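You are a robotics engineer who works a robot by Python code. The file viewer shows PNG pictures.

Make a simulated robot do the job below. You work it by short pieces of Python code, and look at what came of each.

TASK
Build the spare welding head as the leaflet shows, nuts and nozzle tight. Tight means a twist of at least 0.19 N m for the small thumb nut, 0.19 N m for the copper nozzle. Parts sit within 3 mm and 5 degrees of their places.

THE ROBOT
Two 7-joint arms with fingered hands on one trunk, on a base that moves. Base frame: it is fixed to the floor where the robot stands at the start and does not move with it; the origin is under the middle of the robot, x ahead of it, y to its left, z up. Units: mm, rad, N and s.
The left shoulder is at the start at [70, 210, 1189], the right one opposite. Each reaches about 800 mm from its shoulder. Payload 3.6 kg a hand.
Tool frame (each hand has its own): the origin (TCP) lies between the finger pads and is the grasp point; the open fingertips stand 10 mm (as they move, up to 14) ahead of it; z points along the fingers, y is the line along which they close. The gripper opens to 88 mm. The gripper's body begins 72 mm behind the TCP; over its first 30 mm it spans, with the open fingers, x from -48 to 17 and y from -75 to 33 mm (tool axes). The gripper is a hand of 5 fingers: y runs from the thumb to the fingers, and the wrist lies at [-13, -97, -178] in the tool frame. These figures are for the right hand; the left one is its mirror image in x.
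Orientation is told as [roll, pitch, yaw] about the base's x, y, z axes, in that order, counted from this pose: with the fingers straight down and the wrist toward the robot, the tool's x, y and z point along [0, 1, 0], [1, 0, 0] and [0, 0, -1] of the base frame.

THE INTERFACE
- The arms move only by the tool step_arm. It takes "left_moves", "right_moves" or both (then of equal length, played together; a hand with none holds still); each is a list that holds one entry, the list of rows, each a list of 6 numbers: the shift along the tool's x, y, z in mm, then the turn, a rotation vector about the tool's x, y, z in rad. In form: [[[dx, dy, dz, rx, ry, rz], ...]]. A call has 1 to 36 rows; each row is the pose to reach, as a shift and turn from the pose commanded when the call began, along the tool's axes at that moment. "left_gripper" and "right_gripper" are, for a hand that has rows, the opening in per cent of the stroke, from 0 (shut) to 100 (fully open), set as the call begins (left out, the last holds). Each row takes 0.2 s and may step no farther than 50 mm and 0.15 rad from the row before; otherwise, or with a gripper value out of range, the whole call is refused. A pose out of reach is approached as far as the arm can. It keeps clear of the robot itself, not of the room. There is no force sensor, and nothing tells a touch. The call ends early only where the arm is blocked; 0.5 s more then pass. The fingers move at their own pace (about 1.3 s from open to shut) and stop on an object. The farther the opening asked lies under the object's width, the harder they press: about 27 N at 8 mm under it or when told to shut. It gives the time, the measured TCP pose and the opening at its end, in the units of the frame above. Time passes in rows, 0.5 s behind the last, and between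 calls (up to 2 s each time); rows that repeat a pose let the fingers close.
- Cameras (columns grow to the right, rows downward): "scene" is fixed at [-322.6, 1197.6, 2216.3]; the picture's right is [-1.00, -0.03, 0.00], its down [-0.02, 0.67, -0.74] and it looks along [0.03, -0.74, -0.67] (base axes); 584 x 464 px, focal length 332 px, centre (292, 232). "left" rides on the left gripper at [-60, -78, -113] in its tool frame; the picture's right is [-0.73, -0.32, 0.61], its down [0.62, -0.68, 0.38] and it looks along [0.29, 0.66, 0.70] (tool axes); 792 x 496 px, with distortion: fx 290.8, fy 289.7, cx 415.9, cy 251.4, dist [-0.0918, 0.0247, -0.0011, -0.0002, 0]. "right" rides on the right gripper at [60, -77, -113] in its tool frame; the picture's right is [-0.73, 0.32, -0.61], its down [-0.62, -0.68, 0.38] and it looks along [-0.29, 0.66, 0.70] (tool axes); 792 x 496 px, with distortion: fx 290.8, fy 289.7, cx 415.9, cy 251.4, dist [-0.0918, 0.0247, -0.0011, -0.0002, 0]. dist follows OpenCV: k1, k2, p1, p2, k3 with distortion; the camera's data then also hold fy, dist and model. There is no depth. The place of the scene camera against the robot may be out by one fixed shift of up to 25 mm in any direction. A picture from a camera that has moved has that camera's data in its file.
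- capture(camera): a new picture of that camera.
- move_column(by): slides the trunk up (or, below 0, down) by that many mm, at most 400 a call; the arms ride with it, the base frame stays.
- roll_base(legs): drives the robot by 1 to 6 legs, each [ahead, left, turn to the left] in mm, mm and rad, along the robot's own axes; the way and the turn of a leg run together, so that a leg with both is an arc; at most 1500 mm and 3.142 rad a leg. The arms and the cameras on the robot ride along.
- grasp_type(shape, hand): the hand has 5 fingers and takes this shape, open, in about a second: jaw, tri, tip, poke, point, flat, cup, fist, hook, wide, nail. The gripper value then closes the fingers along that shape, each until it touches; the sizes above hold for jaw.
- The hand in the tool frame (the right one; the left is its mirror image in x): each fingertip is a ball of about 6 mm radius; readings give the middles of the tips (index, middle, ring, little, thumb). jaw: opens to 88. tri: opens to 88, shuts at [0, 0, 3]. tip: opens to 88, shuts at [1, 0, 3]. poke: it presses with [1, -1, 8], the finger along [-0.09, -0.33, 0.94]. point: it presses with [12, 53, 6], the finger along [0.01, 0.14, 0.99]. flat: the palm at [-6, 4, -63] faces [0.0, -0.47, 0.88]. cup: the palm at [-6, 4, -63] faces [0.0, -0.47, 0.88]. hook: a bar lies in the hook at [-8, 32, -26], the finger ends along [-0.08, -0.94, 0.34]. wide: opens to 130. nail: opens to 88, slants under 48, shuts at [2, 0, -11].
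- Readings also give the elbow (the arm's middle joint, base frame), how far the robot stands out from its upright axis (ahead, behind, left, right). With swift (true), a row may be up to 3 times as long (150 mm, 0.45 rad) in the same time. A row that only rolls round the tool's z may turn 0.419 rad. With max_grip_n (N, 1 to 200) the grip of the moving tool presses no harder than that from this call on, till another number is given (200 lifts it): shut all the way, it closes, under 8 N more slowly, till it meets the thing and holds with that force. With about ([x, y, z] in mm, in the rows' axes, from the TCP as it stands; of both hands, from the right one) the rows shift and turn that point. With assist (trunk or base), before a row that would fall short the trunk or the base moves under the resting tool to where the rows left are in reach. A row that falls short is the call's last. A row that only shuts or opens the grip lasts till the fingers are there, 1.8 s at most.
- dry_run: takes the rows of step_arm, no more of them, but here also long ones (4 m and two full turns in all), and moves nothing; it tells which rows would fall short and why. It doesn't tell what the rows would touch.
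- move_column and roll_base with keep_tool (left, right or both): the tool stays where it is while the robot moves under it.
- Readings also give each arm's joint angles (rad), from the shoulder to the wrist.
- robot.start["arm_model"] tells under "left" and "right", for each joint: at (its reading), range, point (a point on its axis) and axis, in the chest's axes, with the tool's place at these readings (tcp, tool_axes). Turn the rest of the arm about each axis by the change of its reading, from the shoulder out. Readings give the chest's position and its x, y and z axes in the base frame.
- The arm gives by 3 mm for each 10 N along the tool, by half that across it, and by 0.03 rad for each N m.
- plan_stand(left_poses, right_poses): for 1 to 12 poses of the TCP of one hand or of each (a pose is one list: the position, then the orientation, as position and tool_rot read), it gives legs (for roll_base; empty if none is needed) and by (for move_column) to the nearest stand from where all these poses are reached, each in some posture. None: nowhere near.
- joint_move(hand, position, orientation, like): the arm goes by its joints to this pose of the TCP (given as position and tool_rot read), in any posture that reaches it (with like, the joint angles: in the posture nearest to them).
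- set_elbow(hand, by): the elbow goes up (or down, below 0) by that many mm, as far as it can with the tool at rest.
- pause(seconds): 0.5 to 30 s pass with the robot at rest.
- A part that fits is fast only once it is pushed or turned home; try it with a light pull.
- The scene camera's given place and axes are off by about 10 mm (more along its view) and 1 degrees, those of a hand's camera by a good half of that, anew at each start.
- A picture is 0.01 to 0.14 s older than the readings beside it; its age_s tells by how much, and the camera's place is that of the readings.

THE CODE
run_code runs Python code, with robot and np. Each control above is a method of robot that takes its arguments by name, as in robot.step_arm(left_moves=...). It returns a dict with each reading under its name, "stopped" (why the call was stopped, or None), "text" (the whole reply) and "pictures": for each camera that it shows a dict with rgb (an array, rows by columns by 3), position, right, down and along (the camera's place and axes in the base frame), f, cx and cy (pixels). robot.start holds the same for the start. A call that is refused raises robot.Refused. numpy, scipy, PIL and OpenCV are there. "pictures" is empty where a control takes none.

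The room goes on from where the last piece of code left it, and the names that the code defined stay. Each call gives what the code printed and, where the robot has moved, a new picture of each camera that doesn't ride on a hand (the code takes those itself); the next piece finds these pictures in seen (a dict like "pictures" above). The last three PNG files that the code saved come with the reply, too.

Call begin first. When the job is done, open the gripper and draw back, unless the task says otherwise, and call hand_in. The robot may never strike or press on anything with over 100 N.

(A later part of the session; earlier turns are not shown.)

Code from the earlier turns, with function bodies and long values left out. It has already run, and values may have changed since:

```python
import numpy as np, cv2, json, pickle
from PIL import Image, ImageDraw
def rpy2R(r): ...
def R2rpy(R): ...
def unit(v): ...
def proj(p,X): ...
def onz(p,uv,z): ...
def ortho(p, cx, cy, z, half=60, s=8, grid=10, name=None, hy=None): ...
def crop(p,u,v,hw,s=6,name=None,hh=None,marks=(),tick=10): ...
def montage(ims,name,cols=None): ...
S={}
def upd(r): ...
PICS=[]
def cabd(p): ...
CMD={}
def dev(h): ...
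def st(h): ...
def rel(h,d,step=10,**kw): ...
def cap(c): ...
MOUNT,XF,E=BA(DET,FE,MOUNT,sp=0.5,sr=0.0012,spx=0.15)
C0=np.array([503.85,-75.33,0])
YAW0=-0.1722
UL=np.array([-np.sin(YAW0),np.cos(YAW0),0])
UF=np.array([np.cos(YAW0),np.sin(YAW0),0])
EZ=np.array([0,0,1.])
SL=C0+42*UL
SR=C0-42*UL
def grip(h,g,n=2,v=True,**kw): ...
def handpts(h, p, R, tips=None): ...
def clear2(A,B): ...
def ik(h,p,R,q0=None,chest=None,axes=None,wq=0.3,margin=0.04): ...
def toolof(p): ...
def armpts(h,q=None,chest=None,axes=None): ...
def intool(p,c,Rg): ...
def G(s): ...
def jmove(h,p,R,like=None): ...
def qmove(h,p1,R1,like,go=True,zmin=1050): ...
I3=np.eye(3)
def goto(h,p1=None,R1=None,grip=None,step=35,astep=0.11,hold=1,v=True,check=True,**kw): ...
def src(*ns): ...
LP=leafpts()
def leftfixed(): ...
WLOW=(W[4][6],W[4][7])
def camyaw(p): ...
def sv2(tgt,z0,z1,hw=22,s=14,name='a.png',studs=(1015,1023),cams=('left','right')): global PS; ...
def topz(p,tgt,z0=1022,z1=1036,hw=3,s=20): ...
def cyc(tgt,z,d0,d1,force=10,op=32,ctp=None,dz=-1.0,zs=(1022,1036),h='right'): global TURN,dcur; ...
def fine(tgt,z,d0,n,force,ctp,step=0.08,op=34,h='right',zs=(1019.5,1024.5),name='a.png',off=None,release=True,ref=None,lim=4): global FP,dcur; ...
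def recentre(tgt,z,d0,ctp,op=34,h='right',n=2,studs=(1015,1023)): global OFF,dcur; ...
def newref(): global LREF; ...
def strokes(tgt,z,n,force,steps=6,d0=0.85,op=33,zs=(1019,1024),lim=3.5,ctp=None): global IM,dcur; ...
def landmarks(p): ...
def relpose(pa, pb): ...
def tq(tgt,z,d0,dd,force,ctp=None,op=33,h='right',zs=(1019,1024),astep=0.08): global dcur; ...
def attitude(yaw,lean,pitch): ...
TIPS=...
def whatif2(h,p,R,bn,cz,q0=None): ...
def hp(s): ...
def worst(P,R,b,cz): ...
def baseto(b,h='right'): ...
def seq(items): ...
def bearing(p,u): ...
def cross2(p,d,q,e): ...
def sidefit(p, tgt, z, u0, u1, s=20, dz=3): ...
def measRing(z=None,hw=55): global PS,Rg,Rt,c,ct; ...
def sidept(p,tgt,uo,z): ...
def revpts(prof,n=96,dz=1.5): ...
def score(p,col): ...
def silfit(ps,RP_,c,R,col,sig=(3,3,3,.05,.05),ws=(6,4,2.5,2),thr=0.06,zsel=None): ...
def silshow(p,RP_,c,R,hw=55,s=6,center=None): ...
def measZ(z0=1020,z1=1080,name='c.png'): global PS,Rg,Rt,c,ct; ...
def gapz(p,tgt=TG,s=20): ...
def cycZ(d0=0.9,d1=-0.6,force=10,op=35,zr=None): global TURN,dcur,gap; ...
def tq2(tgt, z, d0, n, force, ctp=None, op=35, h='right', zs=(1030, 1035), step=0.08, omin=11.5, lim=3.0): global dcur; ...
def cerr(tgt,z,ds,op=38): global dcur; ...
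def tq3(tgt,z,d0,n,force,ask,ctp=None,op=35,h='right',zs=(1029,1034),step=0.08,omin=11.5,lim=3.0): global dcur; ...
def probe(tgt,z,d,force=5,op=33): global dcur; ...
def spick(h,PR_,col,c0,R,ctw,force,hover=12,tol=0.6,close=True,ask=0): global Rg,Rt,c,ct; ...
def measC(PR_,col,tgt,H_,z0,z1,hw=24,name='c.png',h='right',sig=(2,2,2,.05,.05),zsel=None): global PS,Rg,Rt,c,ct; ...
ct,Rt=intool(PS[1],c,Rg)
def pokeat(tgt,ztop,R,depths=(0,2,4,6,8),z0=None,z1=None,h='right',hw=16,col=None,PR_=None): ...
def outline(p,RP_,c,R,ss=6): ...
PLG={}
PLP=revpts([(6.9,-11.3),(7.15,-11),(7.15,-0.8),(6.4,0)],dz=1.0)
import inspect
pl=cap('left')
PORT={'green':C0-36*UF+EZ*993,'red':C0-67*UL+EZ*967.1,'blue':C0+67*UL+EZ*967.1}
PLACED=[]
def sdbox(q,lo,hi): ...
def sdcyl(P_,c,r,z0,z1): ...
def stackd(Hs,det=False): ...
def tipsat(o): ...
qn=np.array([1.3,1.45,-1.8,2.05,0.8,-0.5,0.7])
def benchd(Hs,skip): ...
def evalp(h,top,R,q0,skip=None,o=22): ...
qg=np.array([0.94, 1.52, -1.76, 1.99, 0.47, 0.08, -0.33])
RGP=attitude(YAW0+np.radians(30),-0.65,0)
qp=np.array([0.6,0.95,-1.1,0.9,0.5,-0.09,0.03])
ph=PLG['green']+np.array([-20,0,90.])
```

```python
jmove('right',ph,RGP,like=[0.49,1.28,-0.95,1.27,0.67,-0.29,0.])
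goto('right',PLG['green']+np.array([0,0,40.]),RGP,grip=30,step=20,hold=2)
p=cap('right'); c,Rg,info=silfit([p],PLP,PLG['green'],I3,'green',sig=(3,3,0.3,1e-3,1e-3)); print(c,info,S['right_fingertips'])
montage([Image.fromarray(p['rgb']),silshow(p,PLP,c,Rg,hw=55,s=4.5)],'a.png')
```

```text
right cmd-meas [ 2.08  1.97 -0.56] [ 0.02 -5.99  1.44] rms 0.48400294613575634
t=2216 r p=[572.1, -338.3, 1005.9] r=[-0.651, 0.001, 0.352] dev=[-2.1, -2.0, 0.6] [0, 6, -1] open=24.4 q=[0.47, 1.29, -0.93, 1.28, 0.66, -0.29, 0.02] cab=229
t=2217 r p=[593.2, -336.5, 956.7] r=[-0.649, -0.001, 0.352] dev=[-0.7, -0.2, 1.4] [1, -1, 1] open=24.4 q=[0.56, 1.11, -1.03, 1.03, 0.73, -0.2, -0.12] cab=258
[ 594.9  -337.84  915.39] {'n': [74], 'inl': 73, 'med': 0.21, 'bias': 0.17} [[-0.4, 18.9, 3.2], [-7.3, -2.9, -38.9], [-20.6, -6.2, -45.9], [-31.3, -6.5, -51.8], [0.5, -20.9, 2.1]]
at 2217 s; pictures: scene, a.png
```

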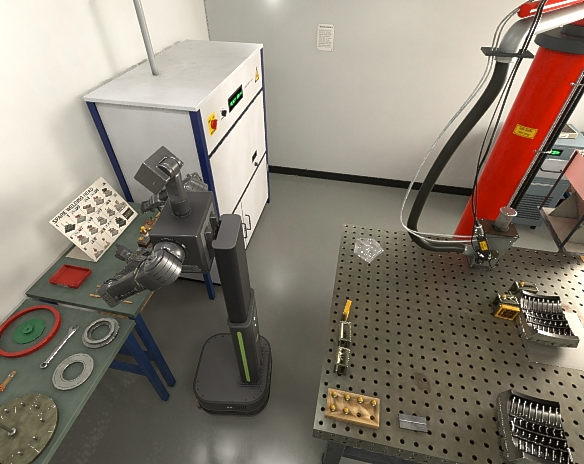

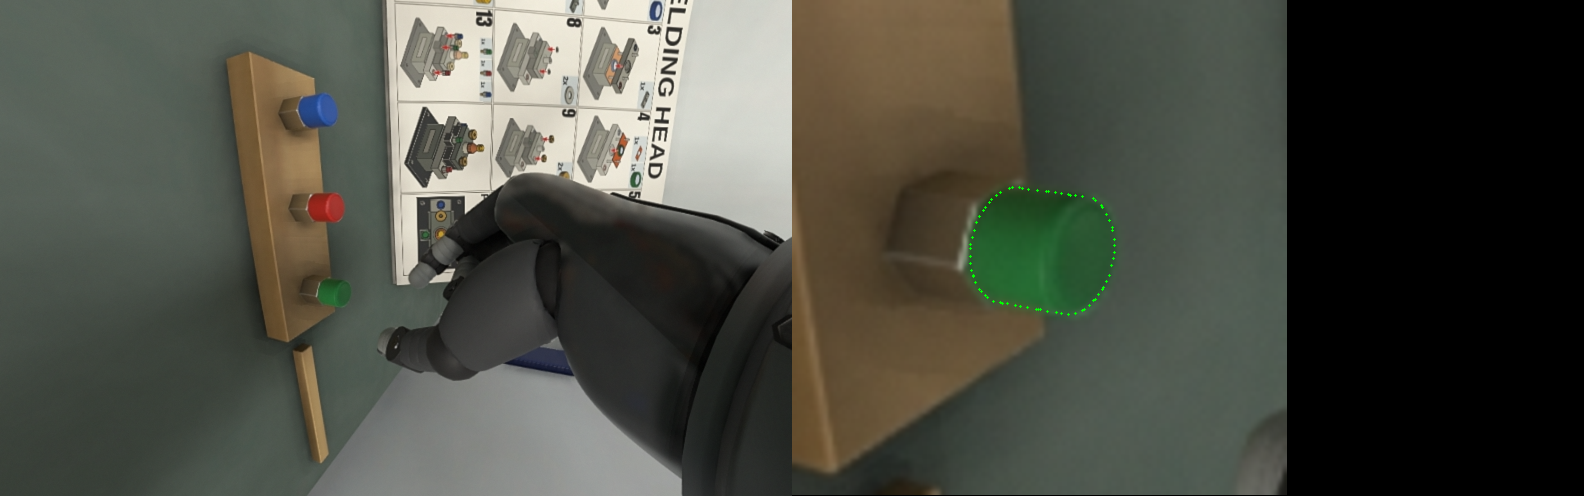

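```python
PC=np.array([0,-1,2.65])
def pmeas(col,c0,h='right',sz=0.5):
    global c,Rg,ct,Rt
    p=cap(h); c,Rg,info=silfit([p],PLP,c0,I3,col,sig=(3,3,sz,1e-3,1e-3)); t,Rr=toolof(p); ct,Rt=intool(p,c,Rg)
    e=c-EZ*5.5-(t+Rr@PC); print('c',c,'e',e,info); return p,e
def ppick(col,R,h='right',hover=16):
    c0=PLG[col].copy()
    goto(h,c0-EZ*5.5-R@PC+EZ*hover,R,step=12,hold=2,v=False); p,e=pmeas(col,c0,h)
    assert np.linalg.norm(e[:2])<6 and abs(e[2]+hover)<4
    if np.linalg.norm(e[:2])>0.8: rel(h,np.r_[e[:2],-2],step=3,hold=1,v=False); p,e=pmeas(col,c0,h)
    rel(h,e*[0.7,0.7,1],step=4,hold=2,v=False); p,e=pmeas(col,c0,h)
    if np.linalg.norm(e)>1.0: rel(h,e*0.8,step=3,hold=1,v=False); p,e=pmeas(col,c0,h)
    return p
p=ppick('green',RGP); print(st('right'))
montage([Image.fromarray(p['rgb']),silshow(p,PLP,c,Rg,hw=55,s=4.5)],'a.png')
```

```text
c [ 593.14 -337.23  915.57] e [  2.87   0.46 -15.28] {'n': [79], 'inl': 77, 'med': 0.29, 'bias': 0.2}
c [ 595.42 -337.81  915.75] e [  0.42  -1.23 -12.98] {'n': [77], 'inl': 77, 'med': 0.3, 'bias': 0.29}
c [ 597.13 -338.9   915.57] e [ 1.12 -1.26 -0.25] {'n': [58], 'inl': 54, 'med': 0.16, 'bias': -0.13}
c [ 594.04 -336.66  915.29] e [-0.76 -0.44  1.03] {'n': [59], 'inl': 54, 'med': 0.2, 'bias': -0.2}
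t=2221 r p=[598.2, -337.4, 912.1] r=[-0.643, 0.008, 0.352] dev=[-0.1, -1.5, -0.6] [4, 10, 1] open=24.4 q=[0.68, 0.98, -1.26, 0.78, 0.88, -0.05, -0.18] cab=290
at 2221 s; pictures: scene, a.png
```

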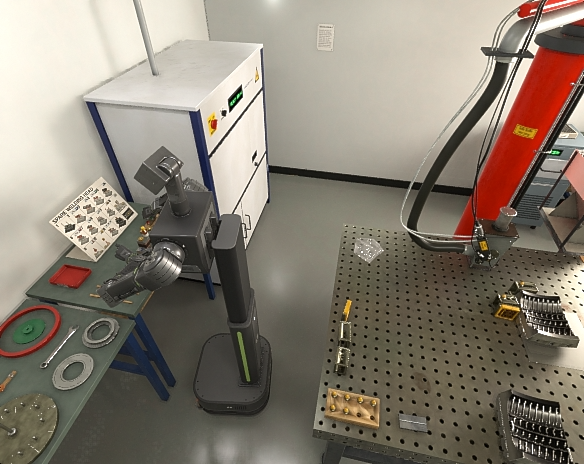

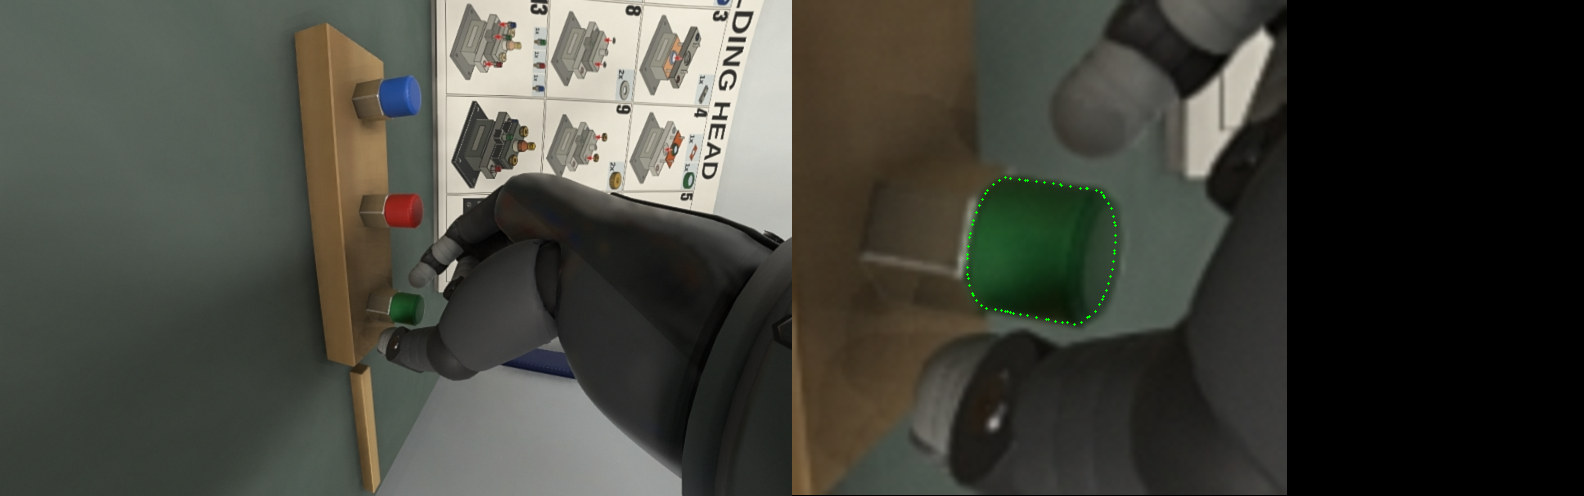

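```python
t,Rr=toolof(p); print(t,S['right_position'],CMD['right'][0],R2rpy(Rr))
for col in ('green','red','blue'):
    for sz in (0.3,3):
        cc,_,info=silfit([p],PLP,PLG[col],I3,col,sig=(3,3,sz,1e-3,1e-3)); print(col,sz,cc,cc-PLG[col],info)
tips=np.array(S['right_fingertips'])[[0,4]]; uv=proj(p,tips@Rr.T+t); print(uv, ct)
im=crop(p,400,310,55,s=8,marks=[tuple(u) for u in uv]); im.save('a.png')
```

```text
[ 595.21 -334.36  910.86] [598.2, -337.4, 912.1] [ 598.34 -335.88  912.75] [-0.64  0.01  0.35]
green 0.3 [ 594.02 -336.64  915.31] [ 0.12 -0.31 -0.01] {'n': [59], 'inl': 55, 'med': 0.19, 'bias': -0.19}
green 3 [ 594.2  -336.78  915.18] [ 0.3  -0.45 -0.13] {'n': [60], 'inl': 57, 'med': 0.2, 'bias': -0.18}
red 0.3 [ 602.45 -290.32  915.59] [0.46 0.34 0.27] {'n': [81], 'inl': 81, 'med': 0.31, 'bias': 0.64}
red 3 [ 598.97 -289.31  917.35] [-3.02  1.35  2.03] {'n': [85], 'inl': 84, 'med': 0.29, 'bias': 0.09}
blue 0.3 [ 610.48 -243.83  915.7 ] [0.71 1.19 0.37] {'n': [92], 'inl': 84, 'med': 0.47, 'bias': 0.85}
blue 3 [ 605.63 -244.47  917.91] [-4.14  0.56  2.58] {'n': [93], 'inl': 79, 'med': 0.38, 'bias': 0.25}
[[418.22 276.75]
 [390.   341.27]] [-4.05 -1.93 -2.47]
at 2221 s; pictures: a.png
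```

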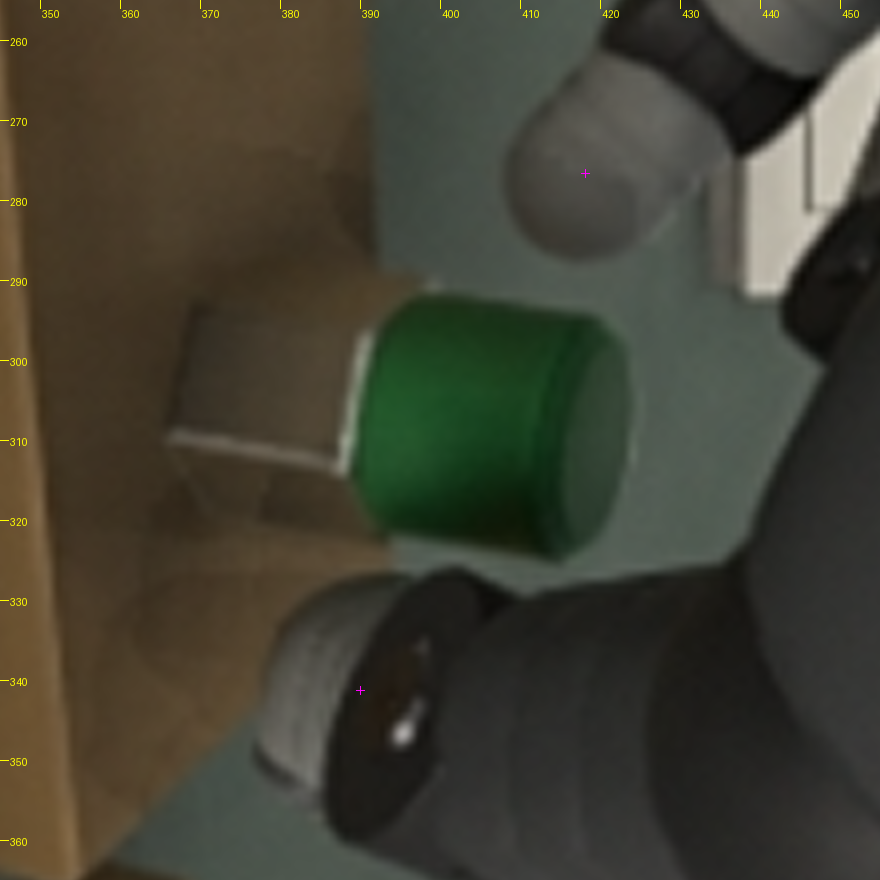

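```python
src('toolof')
grip('right',0,n=3,max_grip_n=9); print(S['right_opening'],S['right_fingertips'])
p0=cap('right'); ims=[crop(p0,395,310,55,s=5)]
for k in range(3):
    rel('right',EZ*(5,8,12)[k],step=4,hold=1,v=False); p=cap('right'); ims.append(crop(p,395,310,55,s=5)); print(S['right_opening'],dev('right')[0])
montage(ims,'a.png',cols=2)
```

```text
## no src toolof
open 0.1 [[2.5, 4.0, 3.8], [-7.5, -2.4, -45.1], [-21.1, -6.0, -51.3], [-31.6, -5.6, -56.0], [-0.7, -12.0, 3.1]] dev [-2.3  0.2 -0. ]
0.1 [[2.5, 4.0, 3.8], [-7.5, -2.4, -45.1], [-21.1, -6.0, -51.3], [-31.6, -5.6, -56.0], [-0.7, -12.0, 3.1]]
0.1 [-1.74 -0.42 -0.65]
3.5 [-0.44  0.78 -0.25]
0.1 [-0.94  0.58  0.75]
at 2227 s; pictures: scene, a.png
```

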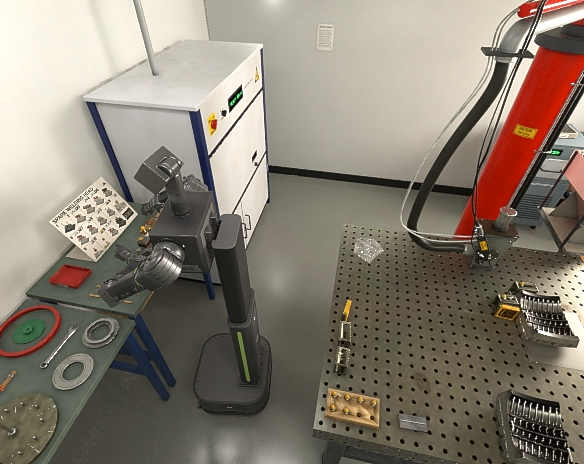

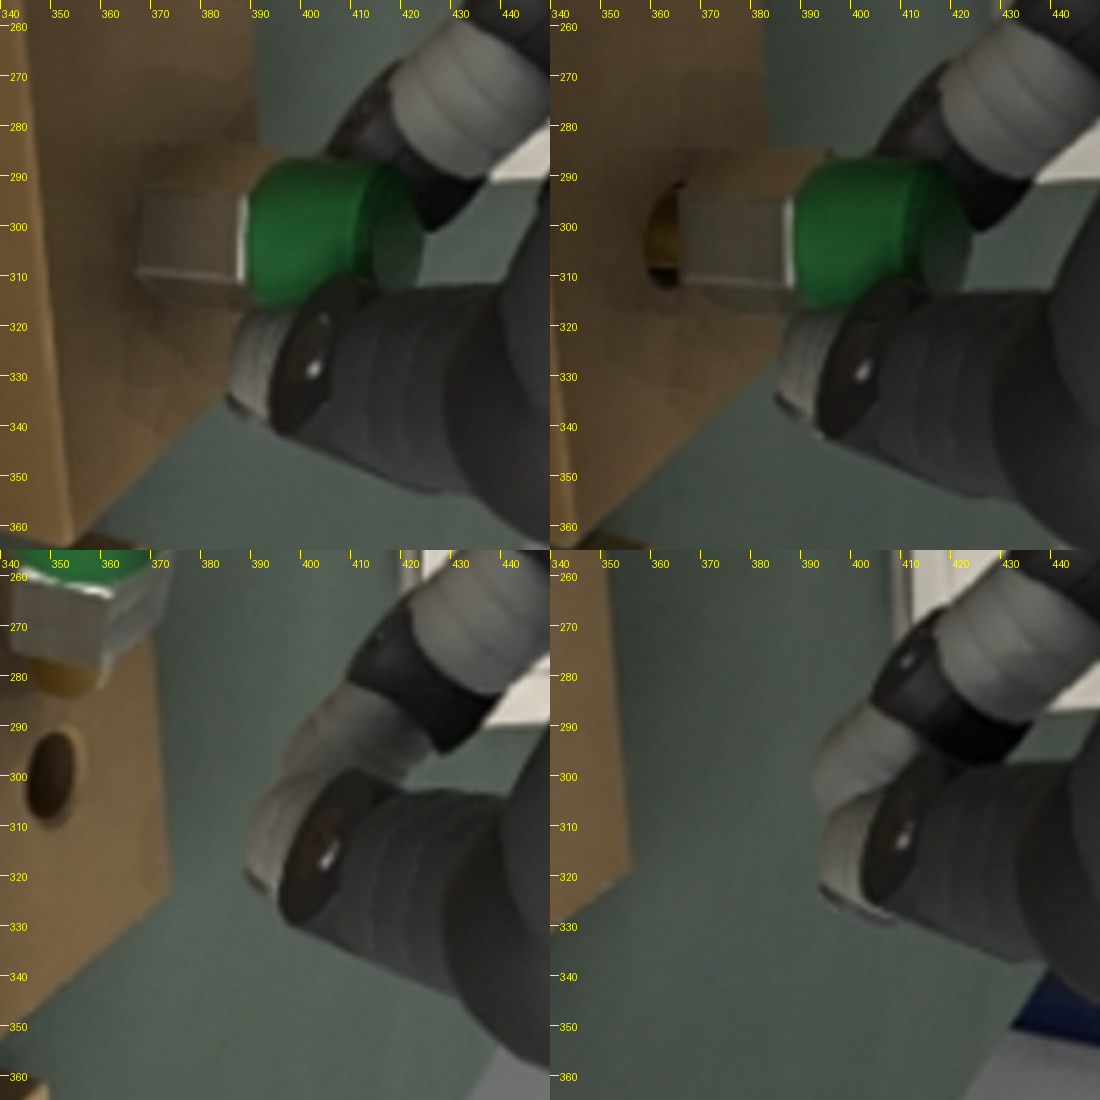

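```python
p=cap('right'); montage([Image.fromarray(p['rgb']).resize((1584,992),Image.BICUBIC)],'a.png'); print(st('right'))
```

```text
t=2227 r p=[597.4, -335.3, 938.5] r=[-0.644, 0.009, 0.353] dev=[-0.9, 0.6, 0.8] [3, 11, 2] open=0.1 q=[0.63, 1.06, -1.14, 0.92, 0.8, -0.14, -0.16] cab=274
at 2227 s; pictures: a.png
```

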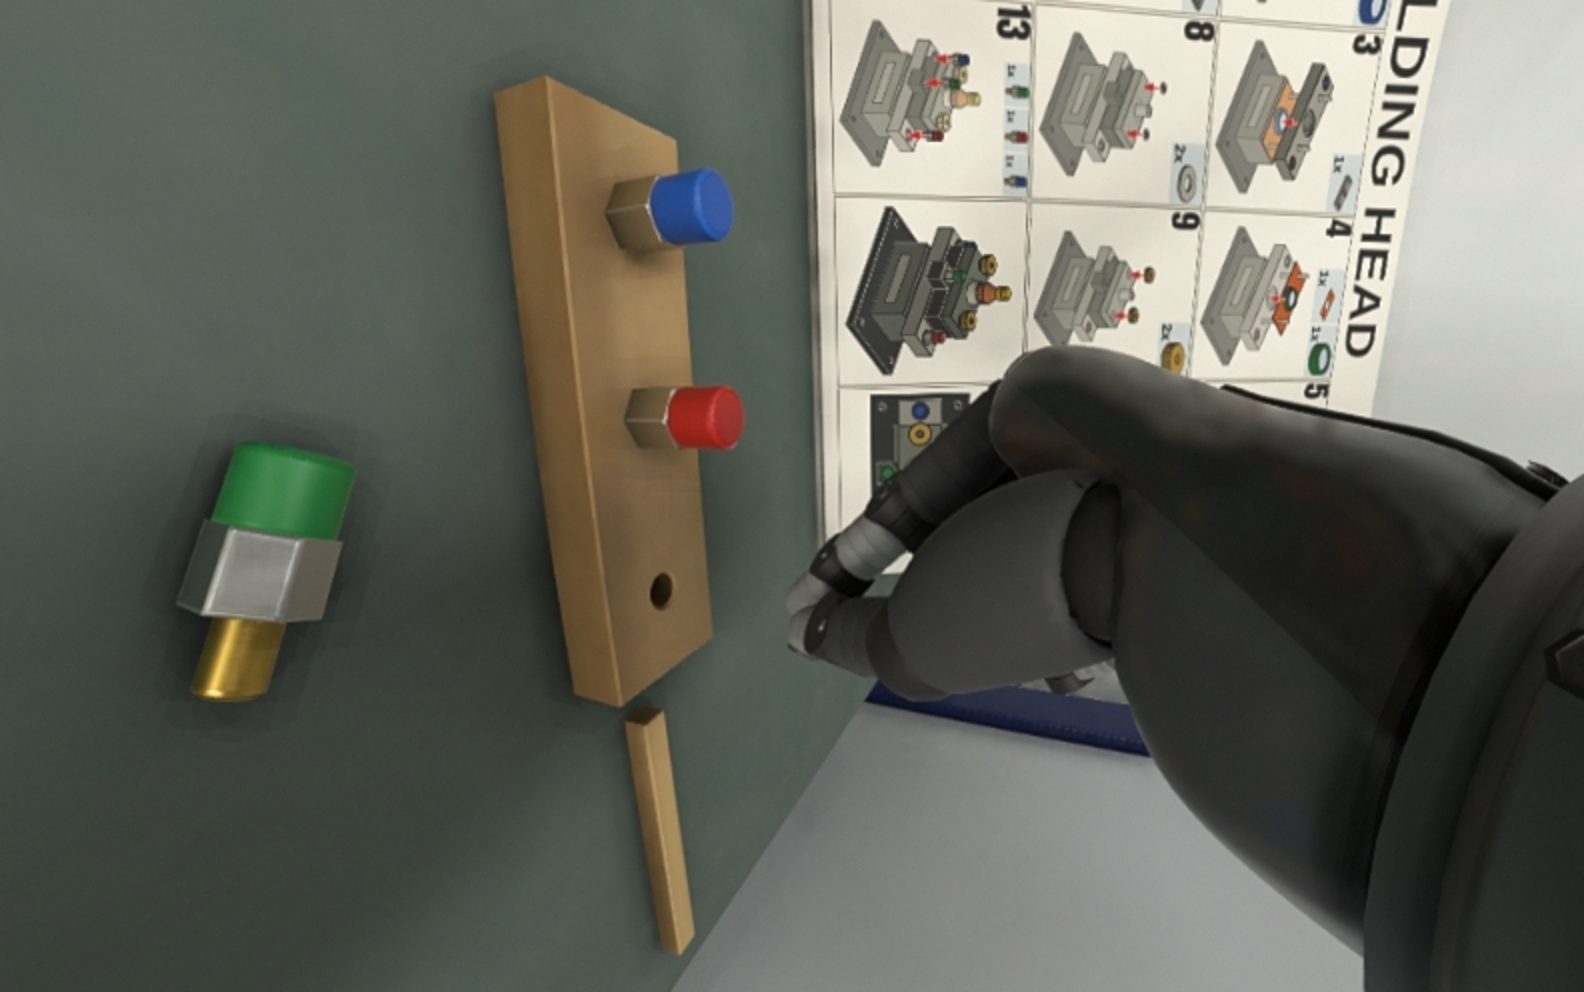

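```python
import dis
print(MOUNT); print({k:v for k,v in p.items() if k!='rgb'})
t,Rr=toolof(p); print(t,S['right_position'])
dis.dis(toolof); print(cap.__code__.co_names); print(XF)
```

```text
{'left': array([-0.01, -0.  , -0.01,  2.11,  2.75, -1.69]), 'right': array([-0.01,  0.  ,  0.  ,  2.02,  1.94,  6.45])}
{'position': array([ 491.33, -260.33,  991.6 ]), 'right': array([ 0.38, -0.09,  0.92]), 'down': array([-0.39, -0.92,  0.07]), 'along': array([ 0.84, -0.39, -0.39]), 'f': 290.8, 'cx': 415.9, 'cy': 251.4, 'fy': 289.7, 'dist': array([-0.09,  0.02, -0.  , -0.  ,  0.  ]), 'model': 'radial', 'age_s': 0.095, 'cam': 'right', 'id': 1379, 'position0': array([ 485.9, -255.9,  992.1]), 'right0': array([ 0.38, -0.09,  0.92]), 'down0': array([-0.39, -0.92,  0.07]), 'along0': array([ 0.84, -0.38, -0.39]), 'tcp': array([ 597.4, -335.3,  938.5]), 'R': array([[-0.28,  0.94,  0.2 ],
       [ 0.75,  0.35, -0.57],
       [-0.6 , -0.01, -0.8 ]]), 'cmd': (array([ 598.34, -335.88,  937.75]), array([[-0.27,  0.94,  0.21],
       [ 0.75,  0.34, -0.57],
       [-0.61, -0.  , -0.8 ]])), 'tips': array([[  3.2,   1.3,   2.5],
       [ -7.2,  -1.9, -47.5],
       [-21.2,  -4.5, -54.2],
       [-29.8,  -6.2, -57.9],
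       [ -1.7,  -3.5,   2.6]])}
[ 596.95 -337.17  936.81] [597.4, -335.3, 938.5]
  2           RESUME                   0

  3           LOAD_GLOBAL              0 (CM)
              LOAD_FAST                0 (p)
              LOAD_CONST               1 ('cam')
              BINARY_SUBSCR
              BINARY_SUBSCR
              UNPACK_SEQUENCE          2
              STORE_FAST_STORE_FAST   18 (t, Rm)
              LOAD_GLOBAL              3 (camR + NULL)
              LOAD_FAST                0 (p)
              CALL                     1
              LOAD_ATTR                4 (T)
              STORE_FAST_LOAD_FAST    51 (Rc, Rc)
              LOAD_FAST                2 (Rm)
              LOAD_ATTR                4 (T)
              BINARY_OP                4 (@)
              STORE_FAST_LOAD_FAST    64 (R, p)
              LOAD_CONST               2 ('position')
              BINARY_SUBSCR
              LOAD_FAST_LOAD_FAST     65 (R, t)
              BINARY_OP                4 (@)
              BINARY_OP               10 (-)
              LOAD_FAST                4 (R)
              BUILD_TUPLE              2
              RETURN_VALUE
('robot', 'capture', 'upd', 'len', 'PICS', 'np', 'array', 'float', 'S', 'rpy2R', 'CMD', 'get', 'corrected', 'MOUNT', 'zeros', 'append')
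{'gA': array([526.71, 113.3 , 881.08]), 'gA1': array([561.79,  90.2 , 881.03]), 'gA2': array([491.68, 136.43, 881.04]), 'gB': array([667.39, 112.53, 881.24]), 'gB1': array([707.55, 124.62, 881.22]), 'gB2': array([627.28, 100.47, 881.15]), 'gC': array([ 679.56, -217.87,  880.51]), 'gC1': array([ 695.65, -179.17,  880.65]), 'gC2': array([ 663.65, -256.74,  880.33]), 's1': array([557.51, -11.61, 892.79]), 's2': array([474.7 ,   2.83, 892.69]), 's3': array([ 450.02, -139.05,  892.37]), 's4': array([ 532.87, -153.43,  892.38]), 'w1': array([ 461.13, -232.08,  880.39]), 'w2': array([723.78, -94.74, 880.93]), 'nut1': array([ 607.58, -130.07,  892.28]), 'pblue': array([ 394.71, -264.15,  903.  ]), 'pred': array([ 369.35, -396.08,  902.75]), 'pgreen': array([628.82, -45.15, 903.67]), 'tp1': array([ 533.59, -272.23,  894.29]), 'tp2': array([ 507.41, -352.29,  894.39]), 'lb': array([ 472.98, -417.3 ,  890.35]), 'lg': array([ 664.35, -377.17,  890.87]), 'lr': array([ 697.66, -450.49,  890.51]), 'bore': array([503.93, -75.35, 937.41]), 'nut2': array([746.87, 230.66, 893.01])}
at 2227 s; pictures: none, as the robot has not moved
```

```python
for q in PICS[-11:]:
    if q['cam']=='right': print(q['id'],q['tcp'],toolof(q)[0]-q['tcp'],q['cmd'][0]-q['tcp'],q['tips'][0],q['tips'][4])
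upd(robot.pause(seconds=1)); p2=cap('right')
montage([crop(p,135,285,80,s=5),crop(p2,135,285,80,s=5)],'a.png')
print(toolof(p2)[0]-p2['tcp'])
```

```text
1370 [ 593.2 -336.5  956.7] [ 0.44 -0.15 -1.58] [ 0.7   0.17 -1.38] [-0.4 18.9  3.2] [  0.5 -20.9   2.1]
1371 [ 593.2 -335.3  928.6] [-2.54 -0.55 -1.14] [ 1.09  0.82 -0.67] [-0.4 18.9  3.2] [  0.5 -20.9   2.1]
1372 [ 597.4 -334.5  926.4] [-2.02 -0.23 -1.07] [-0.25  0.48 -0.47] [-0.4 18.9  3.2] [  0.5 -20.9   2.1]
1373 [ 596.3 -334.7  913.1] [ 0.12 -1.09 -0.67] [ 1.15 -0.18 -0.15] [-0.4 18.9  3.2] [  0.5 -20.9   2.1]
1374 [ 598.2 -337.4  912.1] [-2.99  3.04 -1.24] [0.14 1.52 0.65] [-0.4 18.9  3.2] [  0.5 -20.9   2.1]
1375 [ 596.  -335.7  912.7] [-1.14  0.76 -1.54] [ 2.34 -0.18  0.05] [2.5 4.  3.8] [ -0.7 -12.    3.1]
1376 [ 596.6 -336.3  917.1] [-1.58  0.75  0.12] [1.74 0.42 0.65] [2.5 4.  3.8] [ -0.7 -12.    3.1]
1377 [ 597.9 -335.1  925.5] [-1.67 -0.31 -0.47] [ 0.44 -0.78  0.25] [0.8 3.  2.2] [ 0.6 -4.3  0.9]
1378 [ 597.4 -335.3  938.5] [-0.26 -1.88 -1.79] [ 0.94 -0.58 -0.75] [3.2 1.3 2.5] [-1.7 -3.5  2.6]
1379 [ 597.4 -335.3  938.5] [-0.45 -1.87 -1.69] [ 0.94 -0.58 -0.75] [3.2 1.3 2.5] [-1.7 -3.5  2.6]
[ 0.04 -1.67 -2.1 ]
at 2229 s; pictures: scene, a.png
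```

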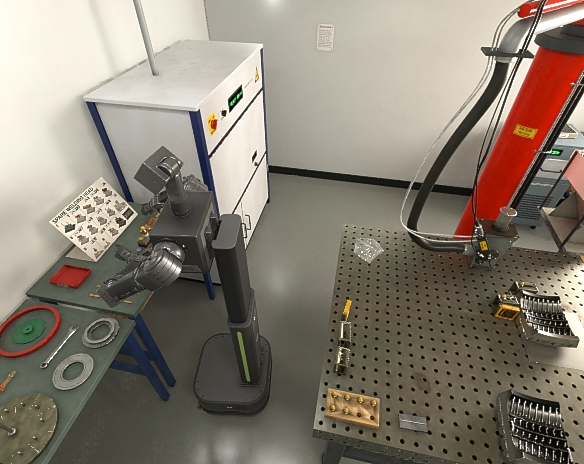

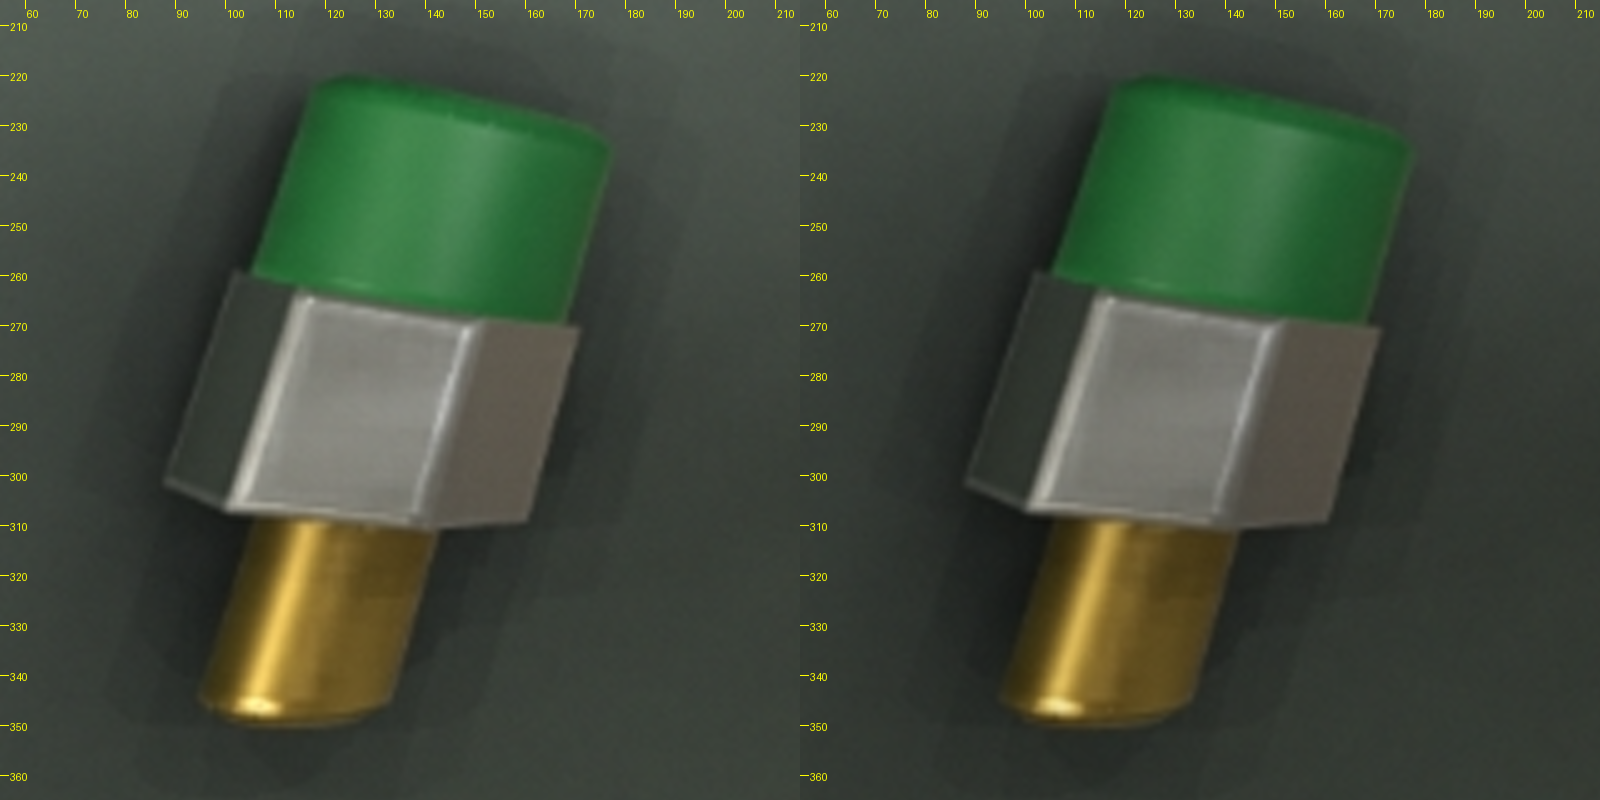

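```python
q=dict(p2); q['position']=p2['position']-(toolof(p2)[0]-p2['cmd'][0])*0.5
def oz(u,v,z): return np.array(onz(q,u,v,z))
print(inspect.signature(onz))
try:
    za=880+7.4
    A1,A2,B1_,B2_=oz(87.8,301.3,za),oz(102,259,za),oz(160.3,309,za),oz(171,270.3,za)
    print(A1,A2,B1_,B2_,'AC',np.linalg.norm(A1-B1_),np.linalg.norm(A2-B2_),'len',np.linalg.norm(A1-A2),np.linalg.norm(B1_-B2_))
    ax=unit((A2+B2_)/2-(A1+B1_)/2); print('axis to cap',ax,np.arctan2(ax[1],ax[0]),'hex bottom centre',(A1+B1_)/2)
    nn=np.cross(ax,EZ); o=(A1+B1_)/2
    for nm,u,v,z in [('capL',117,224,za),('capL2',105.5,259,za),('capR',177.5,235,za),('capR2',168,269,za),('stL',94.5,344,za),('stL2',106,309,za),('stR',133,345,za),('stR2',142.5,311.5,za),('top1',100,307,za+7.4),('top2',141,311,za+7.4),('top3',114,263,za+7.4),('top4',151,269,za+7.4),('tipend',113,350.5,za+3)]:
        X_=oz(u,v,z)-o; print(nm,round(X_@ax,2),round(X_@nn,2))
    print(q['position'])
except Exception as e: print(repr(e))
```

```text
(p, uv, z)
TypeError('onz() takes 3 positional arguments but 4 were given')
at 2229 s; pictures: none, as the robot has not moved
```

```python
def oz(u,v,z): return np.array(onz(q,np.array([u,v],float),z)).reshape(3)
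za=880+7.4
A1,A2,B1_,B2_=oz(87.8,301.3,za),oz(102,259,za),oz(160.3,309,za),oz(171,270.3,za)
print(A1,A2,B1_,B2_,'AC',np.linalg.norm(A1-B1_),np.linalg.norm(A2-B2_),'len',np.linalg.norm(A1-A2),np.linalg.norm(B1_-B2_))
ax=unit((A2+B2_)/2-(A1+B1_)/2); print('axis to cap',ax,np.arctan2(ax[1],ax[0]),'hex bottom centre',(A1+B1_)/2)
nn=np.cross(ax,EZ); o=(A1+B1_)/2
for nm,u,v,z in [('capL',117,224,za),('capL2',105.5,259,za),('capR',177.5,235,za),('capR2',168,269,za),('stL',94.5,344,za),('stL2',106,309,za),('stR',133,345,za),('stR2',142.5,311.5,za),('top1',100,307,za+7.4),('top2',141,311,za+7.4),('top3',114,263,za+7.4),('top4',151,269,za+7.4),('tipend',113,350.5,za+3)]:
    X_=oz(u,v,z)-o; print(nm,round(X_@ax,2),round(X_@nn,2))
print(q['position'])
```

```text
[ 512.5  -291.05  887.4 ] [ 519.16 -281.86  887.4 ] [ 525.57 -302.01  887.4 ] [ 532.86 -292.04  887.4 ] AC 17.05828725288423 17.069002044069453 len 11.35096361660431 12.345576329006601
axis to cap [0.59 0.81 0.  ] 0.9418479324271578 hex bottom centre [ 519.04 -296.53  887.4 ]
capL 21.96 -7.92
capL2 12.07 -7.85
capR 23.15 7.5
capR2 12.02 7.59
stL -10.62 -4.54
stL2 -1.25 -4.49
stR -11.44 3.96
stR2 -1.58 3.98
top1 0.27 -8.49
top2 -0.36 0.25
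top3 11.53 -8.54
top4 11.41 -0.24
tipend -11.92 -1.53
[ 492.08 -259.69  992.03]
at 2229 s; pictures: none, as the robot has not moved
```

```python
byid={q['id']:q for q in PICS[-14:]}
ims=[]
for i in (1373,1374,1375,1376):
    q=byid[i]; t,Rr=toolof(q)
    cc,RR_,info=silfit([q],PLP,t+Rr@np.array([-4,-1.9,-2.5])+(0 if i<1375 else Rr@[2,2,0]),I3,'green',sig=(6,6,6,1e-3,1e-3))
    ctt=Rr.T@(cc-t); dn=Rr.T@(-EZ); tips=q['tips'][[0,4]]
    d=[(x-ctt)-((x-ctt)@dn)*dn for x in tips]
    print(i,'top in tool',ctt,'tip-axis dist',[round(np.linalg.norm(x),1) for x in d],'depth',[round((x-ctt)@dn,1) for x in tips],info,'world',cc)
    uv=proj(q,tips@Rr.T+t); ims.append(crop(q,400,305,45,s=6,marks=[tuple(u) for u in uv])); ims.append(silshow(q,PLP,cc,RR_,hw=45,s=6))
montage(ims[2:],'a.png',cols=2)
```

```text
1373 top in tool [-4.17 -0.77 -1.16] tip-axis dist [np.float64(19.6), np.float64(20.2)] depth [np.float64(5.9), np.float64(5.2)] {'n': [59], 'inl': 56, 'med': 0.15, 'bias': -0.16} world [ 596.63 -338.52  915.87]
1374 top in tool [-4.19 -1.74 -2.16] tip-axis dist [np.float64(20.6), np.float64(19.3)] depth [np.float64(6.8), np.float64(6.0)] {'n': [60], 'inl': 57, 'med': 0.2, 'bias': -0.15} world [ 594.32 -336.88  915.12]
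1375 top in tool [-1.35 -1.26 -5.63] tip-axis dist [np.float64(5.8), np.float64(11.8)] depth [np.float64(9.9), np.float64(7.3)] {'n': [54], 'inl': 44, 'med': 0.25, 'bias': 0.01} world [ 592.93 -333.19  916.49]
1376 top in tool [-0.8  -2.04 -6.43] tip-axis dist [np.float64(6.9), np.float64(11.5)] depth [np.float64(10.2), np.float64(7.6)] {'n': [56], 'inl': 42, 'med': 0.34, 'bias': 0.11} world [ 592.04 -333.21  922.86]
at 2229 s; pictures: a.png
```

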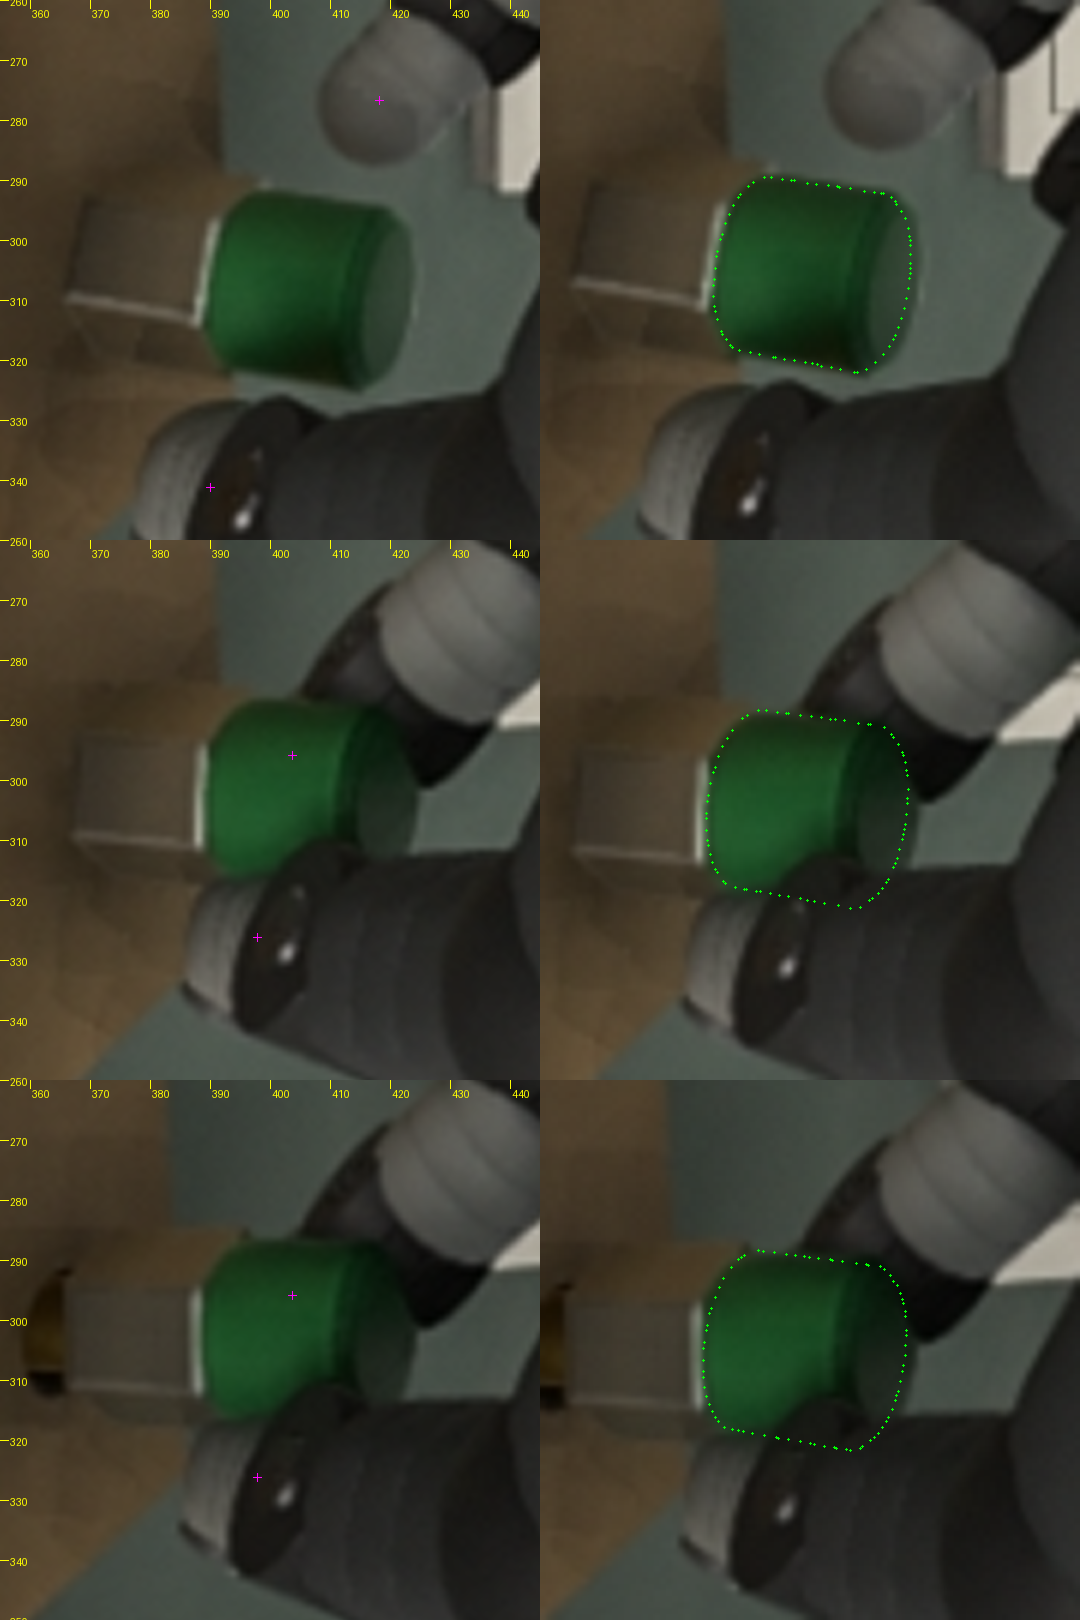

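```python
print(TIPS.keys()); print(TIPS.get('tri'))
GL=dict(o=np.array([519.04,-296.53,887.6]),az=0.942)   # hex bottom centre, direction to cap
def tritips(o):
    T_=np.array(TIPS['tri'],float).copy(); T_[0,1]=T_[1,1]=o/2+6; T_[4,1]=-o/2-6; return T_
def ev3(h,p,R,q0,o=28):
    Hs=handpts(h,p,R,tips=tritips(o)); q,e=ik(h,p,R,q0=q0,margin=0.1); A=armpts(h,q)
    P_,r=Hs; cb=PLG['red']*[1,1,0]; qq=np.c_[(P_-cb)@UF,(P_-cb)@UL,P_[:,2]]; blk=(sdbox(qq,[-20,-72,880],[20,72,916])-r).min()
    return dict(e=round(e,1),q=np.round(q,2).tolist(),st=stackd(Hs,True),blk=round(blk),arm=round(stackd(A)),leaf=round(min(clear2(Hs,LP),clear2(A,LP))),cab=round(min(cabd(a)-r for a,r in zip(*A))),zA=round((A[0][:,2]-A[1]).min()))
ax=np.array([np.cos(GL['az']),np.sin(GL['az']),0]); p1=GL['o']+ax*13.5+EZ*2.5
q0=np.array(S['right_joint angles'])
for loc in (p1,np.array([470,-290,890.])):
  qq=q0
  for yw in (-0.63,-1.0,-1.4,-1.8,-2.1,-2.4,-2.7):
    r=ev3('right',loc,rpy2R([0,0,yw]),qq); qq=np.array(r['q']); print(yw,r)
  for yw in (0.3,0.7,1.0,1.3):
    r=ev3('right',loc,rpy2R([0,0,yw]),q0); print(yw,r)
R=attitude(YAW0+np.pi/2,-np.pi/2,0); pp=PORT['green']+EZ*9.5-R@[0,0,3]
print('place',ev3('right',pp,R,qg,o=22))
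```

```text
dict_keys(['tri', 'tip'])
[[  7.  24.   3.]
 [ -7.  24.   3.]
 [-21.  -5. -47.]
 [-30.  -7. -52.]
 [  0. -25.   2.]]
-0.63 {'e': 0.0, 'q': [0.28, 1.04, -0.73, 1.15, 0.55, -0.56, 1.06], 'st': (np.float64(30.6), 'silver', 34), 'blk': 9, 'arm': 69, 'leaf': 153, 'cab': 193, 'zA': 972}
-1.0 {'e': 0.0, 'q': [0.3, 0.96, -0.66, 1.16, 0.37, -0.86, 1.41], 'st': (np.float64(30.0), 'silver', 34), 'blk': 15, 'arm': 41, 'leaf': 159, 'cab': 209, 'zA': 972}
-1.4 {'e': 0.0, 'q': [0.39, 0.84, -0.62, 1.06, 0.3, -1.14, 1.67], 'st': (np.float64(16.8), 'nutR', 33), 'blk': 26, 'arm': 20, 'leaf': 170, 'cab': 236, 'zA': 972}
-1.8 {'e': 0.0, 'q': [0.59, 0.76, -0.78, 0.83, 0.4, -1.31, 1.94], 'st': (np.float64(22.1), 'nutR', 33), 'blk': 38, 'arm': 25, 'leaf': 152, 'cab': 245, 'zA': 972}
-2.1 {'e': 0.0, 'q': [0.83, 0.66, -1.17, 0.5, 0.73, -1.31, 2.13], 'st': (np.float64(39.6), 'block', 33), 'blk': 29, 'arm': 41, 'leaf': 135, 'cab': 245, 'zA': 972}
-2.4 {'e': 13.2, 'q': [0.95, 0.54, -1.47, 0.19, 1.1, -1.3, 2.23], 'st': (np.float64(60.3), 'silver', 32), 'blk': 21, 'arm': 49, 'leaf': 124, 'cab': 242, 'zA': 978}
-2.7 {'e': 30.2, 'q': [1.03, 0.54, -2.21, 0.19, 1.92, -1.31, 2.43], 'st': (np.float64(74.6), 'silver', 27), 'blk': 14, 'arm': 56, 'leaf': 120, 'cab': 238, 'zA': 986}
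0.3 {'e': 0.1, 'q': [0.57, 1.01, -1.08, 0.66, 2.41, -0.63, -1.39], 'st': (np.float64(93.2), 'silver', 34), 'blk': 9, 'arm': 122, 'leaf': 153, 'cab': 122, 'zA': 972}
0.7 {'e': 12.4, 'q': [0.77, 0.82, -1.35, 0.19, 2.64, -1.03, -1.89], 'st': (np.float64(96.2), 'silver', 1), 'blk': 4, 'arm': 130, 'leaf': 148, 'cab': 107, 'zA': 978}
1.0 {'e': 29.5, 'q': [0.78, 0.81, -1.13, 0.19, 2.32, -1.15, -2.07], 'st': (np.float64(91.0), 'silver', 1), 'blk': 4, 'arm': 127, 'leaf': 149, 'cab': 110, 'zA': 986}
1.3 {'e': 44.3, 'q': [0.88, 0.81, -1.63, 0.19, 2.66, -1.23, -2.29], 'st': (np.float64(87.7), 'silver', 2), 'blk': 8, 'arm': 122, 'leaf': 152, 'cab': 118, 'zA': 994}
-0.63 {'e': 0.0, 'q': [0.13, 1.22, -0.82, 1.34, 0.4, -0.5, 1.4], 'st': (np.float64(43.1), 'silver', 34), 'blk': 64, 'arm': 86, 'leaf': 208, 'cab': 162, 'zA': 972}
-1.0 {'e': 0.0, 'q': [0.15, 1.14, -0.75, 1.36, 0.37, -0.82, 1.65], 'st': (np.float64(32.5), 'silver', 34), 'blk': 70, 'arm': 65, 'leaf': 214, 'cab': 173, 'zA': 972}
-1.4 {'e': 0.0, 'q': [0.23, 1.03, -0.7, 1.3, 0.39, -1.13, 1.85], 'st': (np.float64(35.5), 'silver', 34), 'blk': 81, 'arm': 39, 'leaf': 225, 'cab': 193, 'zA': 972}
-1.8 {'e': 0.0, 'q': [0.49, 0.99, -0.98, 1.15, 0.58, -1.31, 2.14], 'st': (np.float64(18.7), 'nutR', 33), 'blk': 80, 'arm': 22, 'leaf': 201, 'cab': 211, 'zA': 972}
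-2.1 {'e': 0.0, 'q': [0.83, 0.95, -1.49, 0.97, 0.95, -1.31, 2.39], 'st': (np.float64(23.8), 'nutR', 33), 'blk': 73, 'arm': 27, 'leaf': 183, 'cab': 228, 'zA': 972}
-2.4 {'e': 0.0, 'q': [0.99, 0.83, -1.8, 0.72, 1.32, -1.31, 2.49], 'st': (np.float64(42.4), 'nutR', 33), 'blk': 71, 'arm': 46, 'leaf': 172, 'cab': 225, 'zA': 972}
-2.7 {'e': 2.4, 'q': [1.04, 0.59, -2.47, 0.26, 2.18, -1.31, 2.41], 'st': (np.float64(63.5), 'silver', 32), 'blk': 70, 'arm': 57, 'leaf': 168, 'cab': 214, 'zA': 973}
0.3 {'e': 0.0, 'q': [0.21, 1.14, -0.75, 0.93, 2.34, -0.55, -1.35], 'st': (np.float64(106.4), 'silver', 1), 'blk': 64, 'arm': 136, 'leaf': 208, 'cab': 108, 'zA': 972}
0.7 {'e': 0.0, 'q': [0.37, 0.91, -0.37, 0.53, 1.9, -1.09, -1.75], 'st': (np.float64(100.0), 'silver', 1), 'blk': 59, 'arm': 151, 'leaf': 203, 'cab': 81, 'zA': 972}
1.0 {'e': 10.4, 'q': [0.69, 0.87, -1.09, 0.19, 2.36, -1.25, -2.14], 'st': (np.float64(96.5), 'silver', 2), 'blk': 59, 'arm': 151, 'leaf': 203, 'cab': 79, 'zA': 977}
1.3 {'e': 24.3, 'q': [0.79, 0.86, -1.56, 0.2, 2.65, -1.31, -2.36], 'st': (np.float64(95.9), 'silver', 2), 'blk': 63, 'arm': 144, 'leaf': 207, 'cab': 88, 'zA': 985}
place {'e': 0.0, 'q': [0.4, 1.26, -1.61, 1.69, 1.25, 1.08, -1.83], 'st': (np.float64(-1.4), 'boss', 0), 'blk': 196, 'arm': 85, 'leaf': 305, 'cab': 161, 'zA': 960}
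at 2229 s; pictures: none, as the robot has not moved
```

```python
goto('left',WLOW[0]+[0,120,80],WLOW[1],step=30,hold=1)
goto('left',np.array([520,260,1100.]),rpy2R([-0.35,-0.3,-0.3]),step=30,hold=2)
pl=cap('left'); Image.fromarray(pl['rgb']).save('b.png'); ortho(pl,540,80,880,half=200,s=2.2,grid=50,name='a.png')
for loc in (np.array([500,90,890.]),np.array([560,90,890.])):
  qq=qn
  for yw in (0,-0.63,-1.2,-1.6,-1.9):
    r=ev3('right',loc,rpy2R([0,0,yw]),qq); qq=np.array(r['q']); print(yw,r)
  qq=qn
  for yw in (0.6,1.2,1.6,2.0,2.3):
    r=ev3('right',loc,rpy2R([0,0,yw]),qq); qq=np.array(r['q']); print(yw,r)
```

```text
t=2232 l p=[558.7, 174.2, 1051.0] r=[-0.525, -0.691, -0.207] dev=[-1.8, 0.4, 0.2] [-1, 1, -2] open=37.0 q=[1.05, 0.39, -1.91, 1.72, 2.41, 0.92, -0.77]
Traceback (most recent call last):
  File "code344", line 2, in <module>
    goto('left',np.array([520,260,1100.]),rpy2R([-0.35,-0.3,-0.3]),step=30,hold=2)
    ~~~~^^^^^^^^^^^^^^^^^^^^^^^^^^^^^^^^^^^^^^^^^^^^^^^^^^^^^^^^^^^^^^^^^^^^^^^^^^
  File "code81", line 10, in goto
    if 'every row is in reach' not in t: raise Stop(t.split('\n')[0])
                                         ^^^^^^^^^^^^^^^^^^^^^^^^^^^^
Stop: left hand would fall short: row 3, 4 (row 3: joint 3, 5 at its end (1 is at the shoulder); short by 6.0 mm and 0.035 rad; another posture of the arm reaches the last pose; with assist the robot looks for a place from which the rows are in reach)
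at 2232 s; pictures: scene
```

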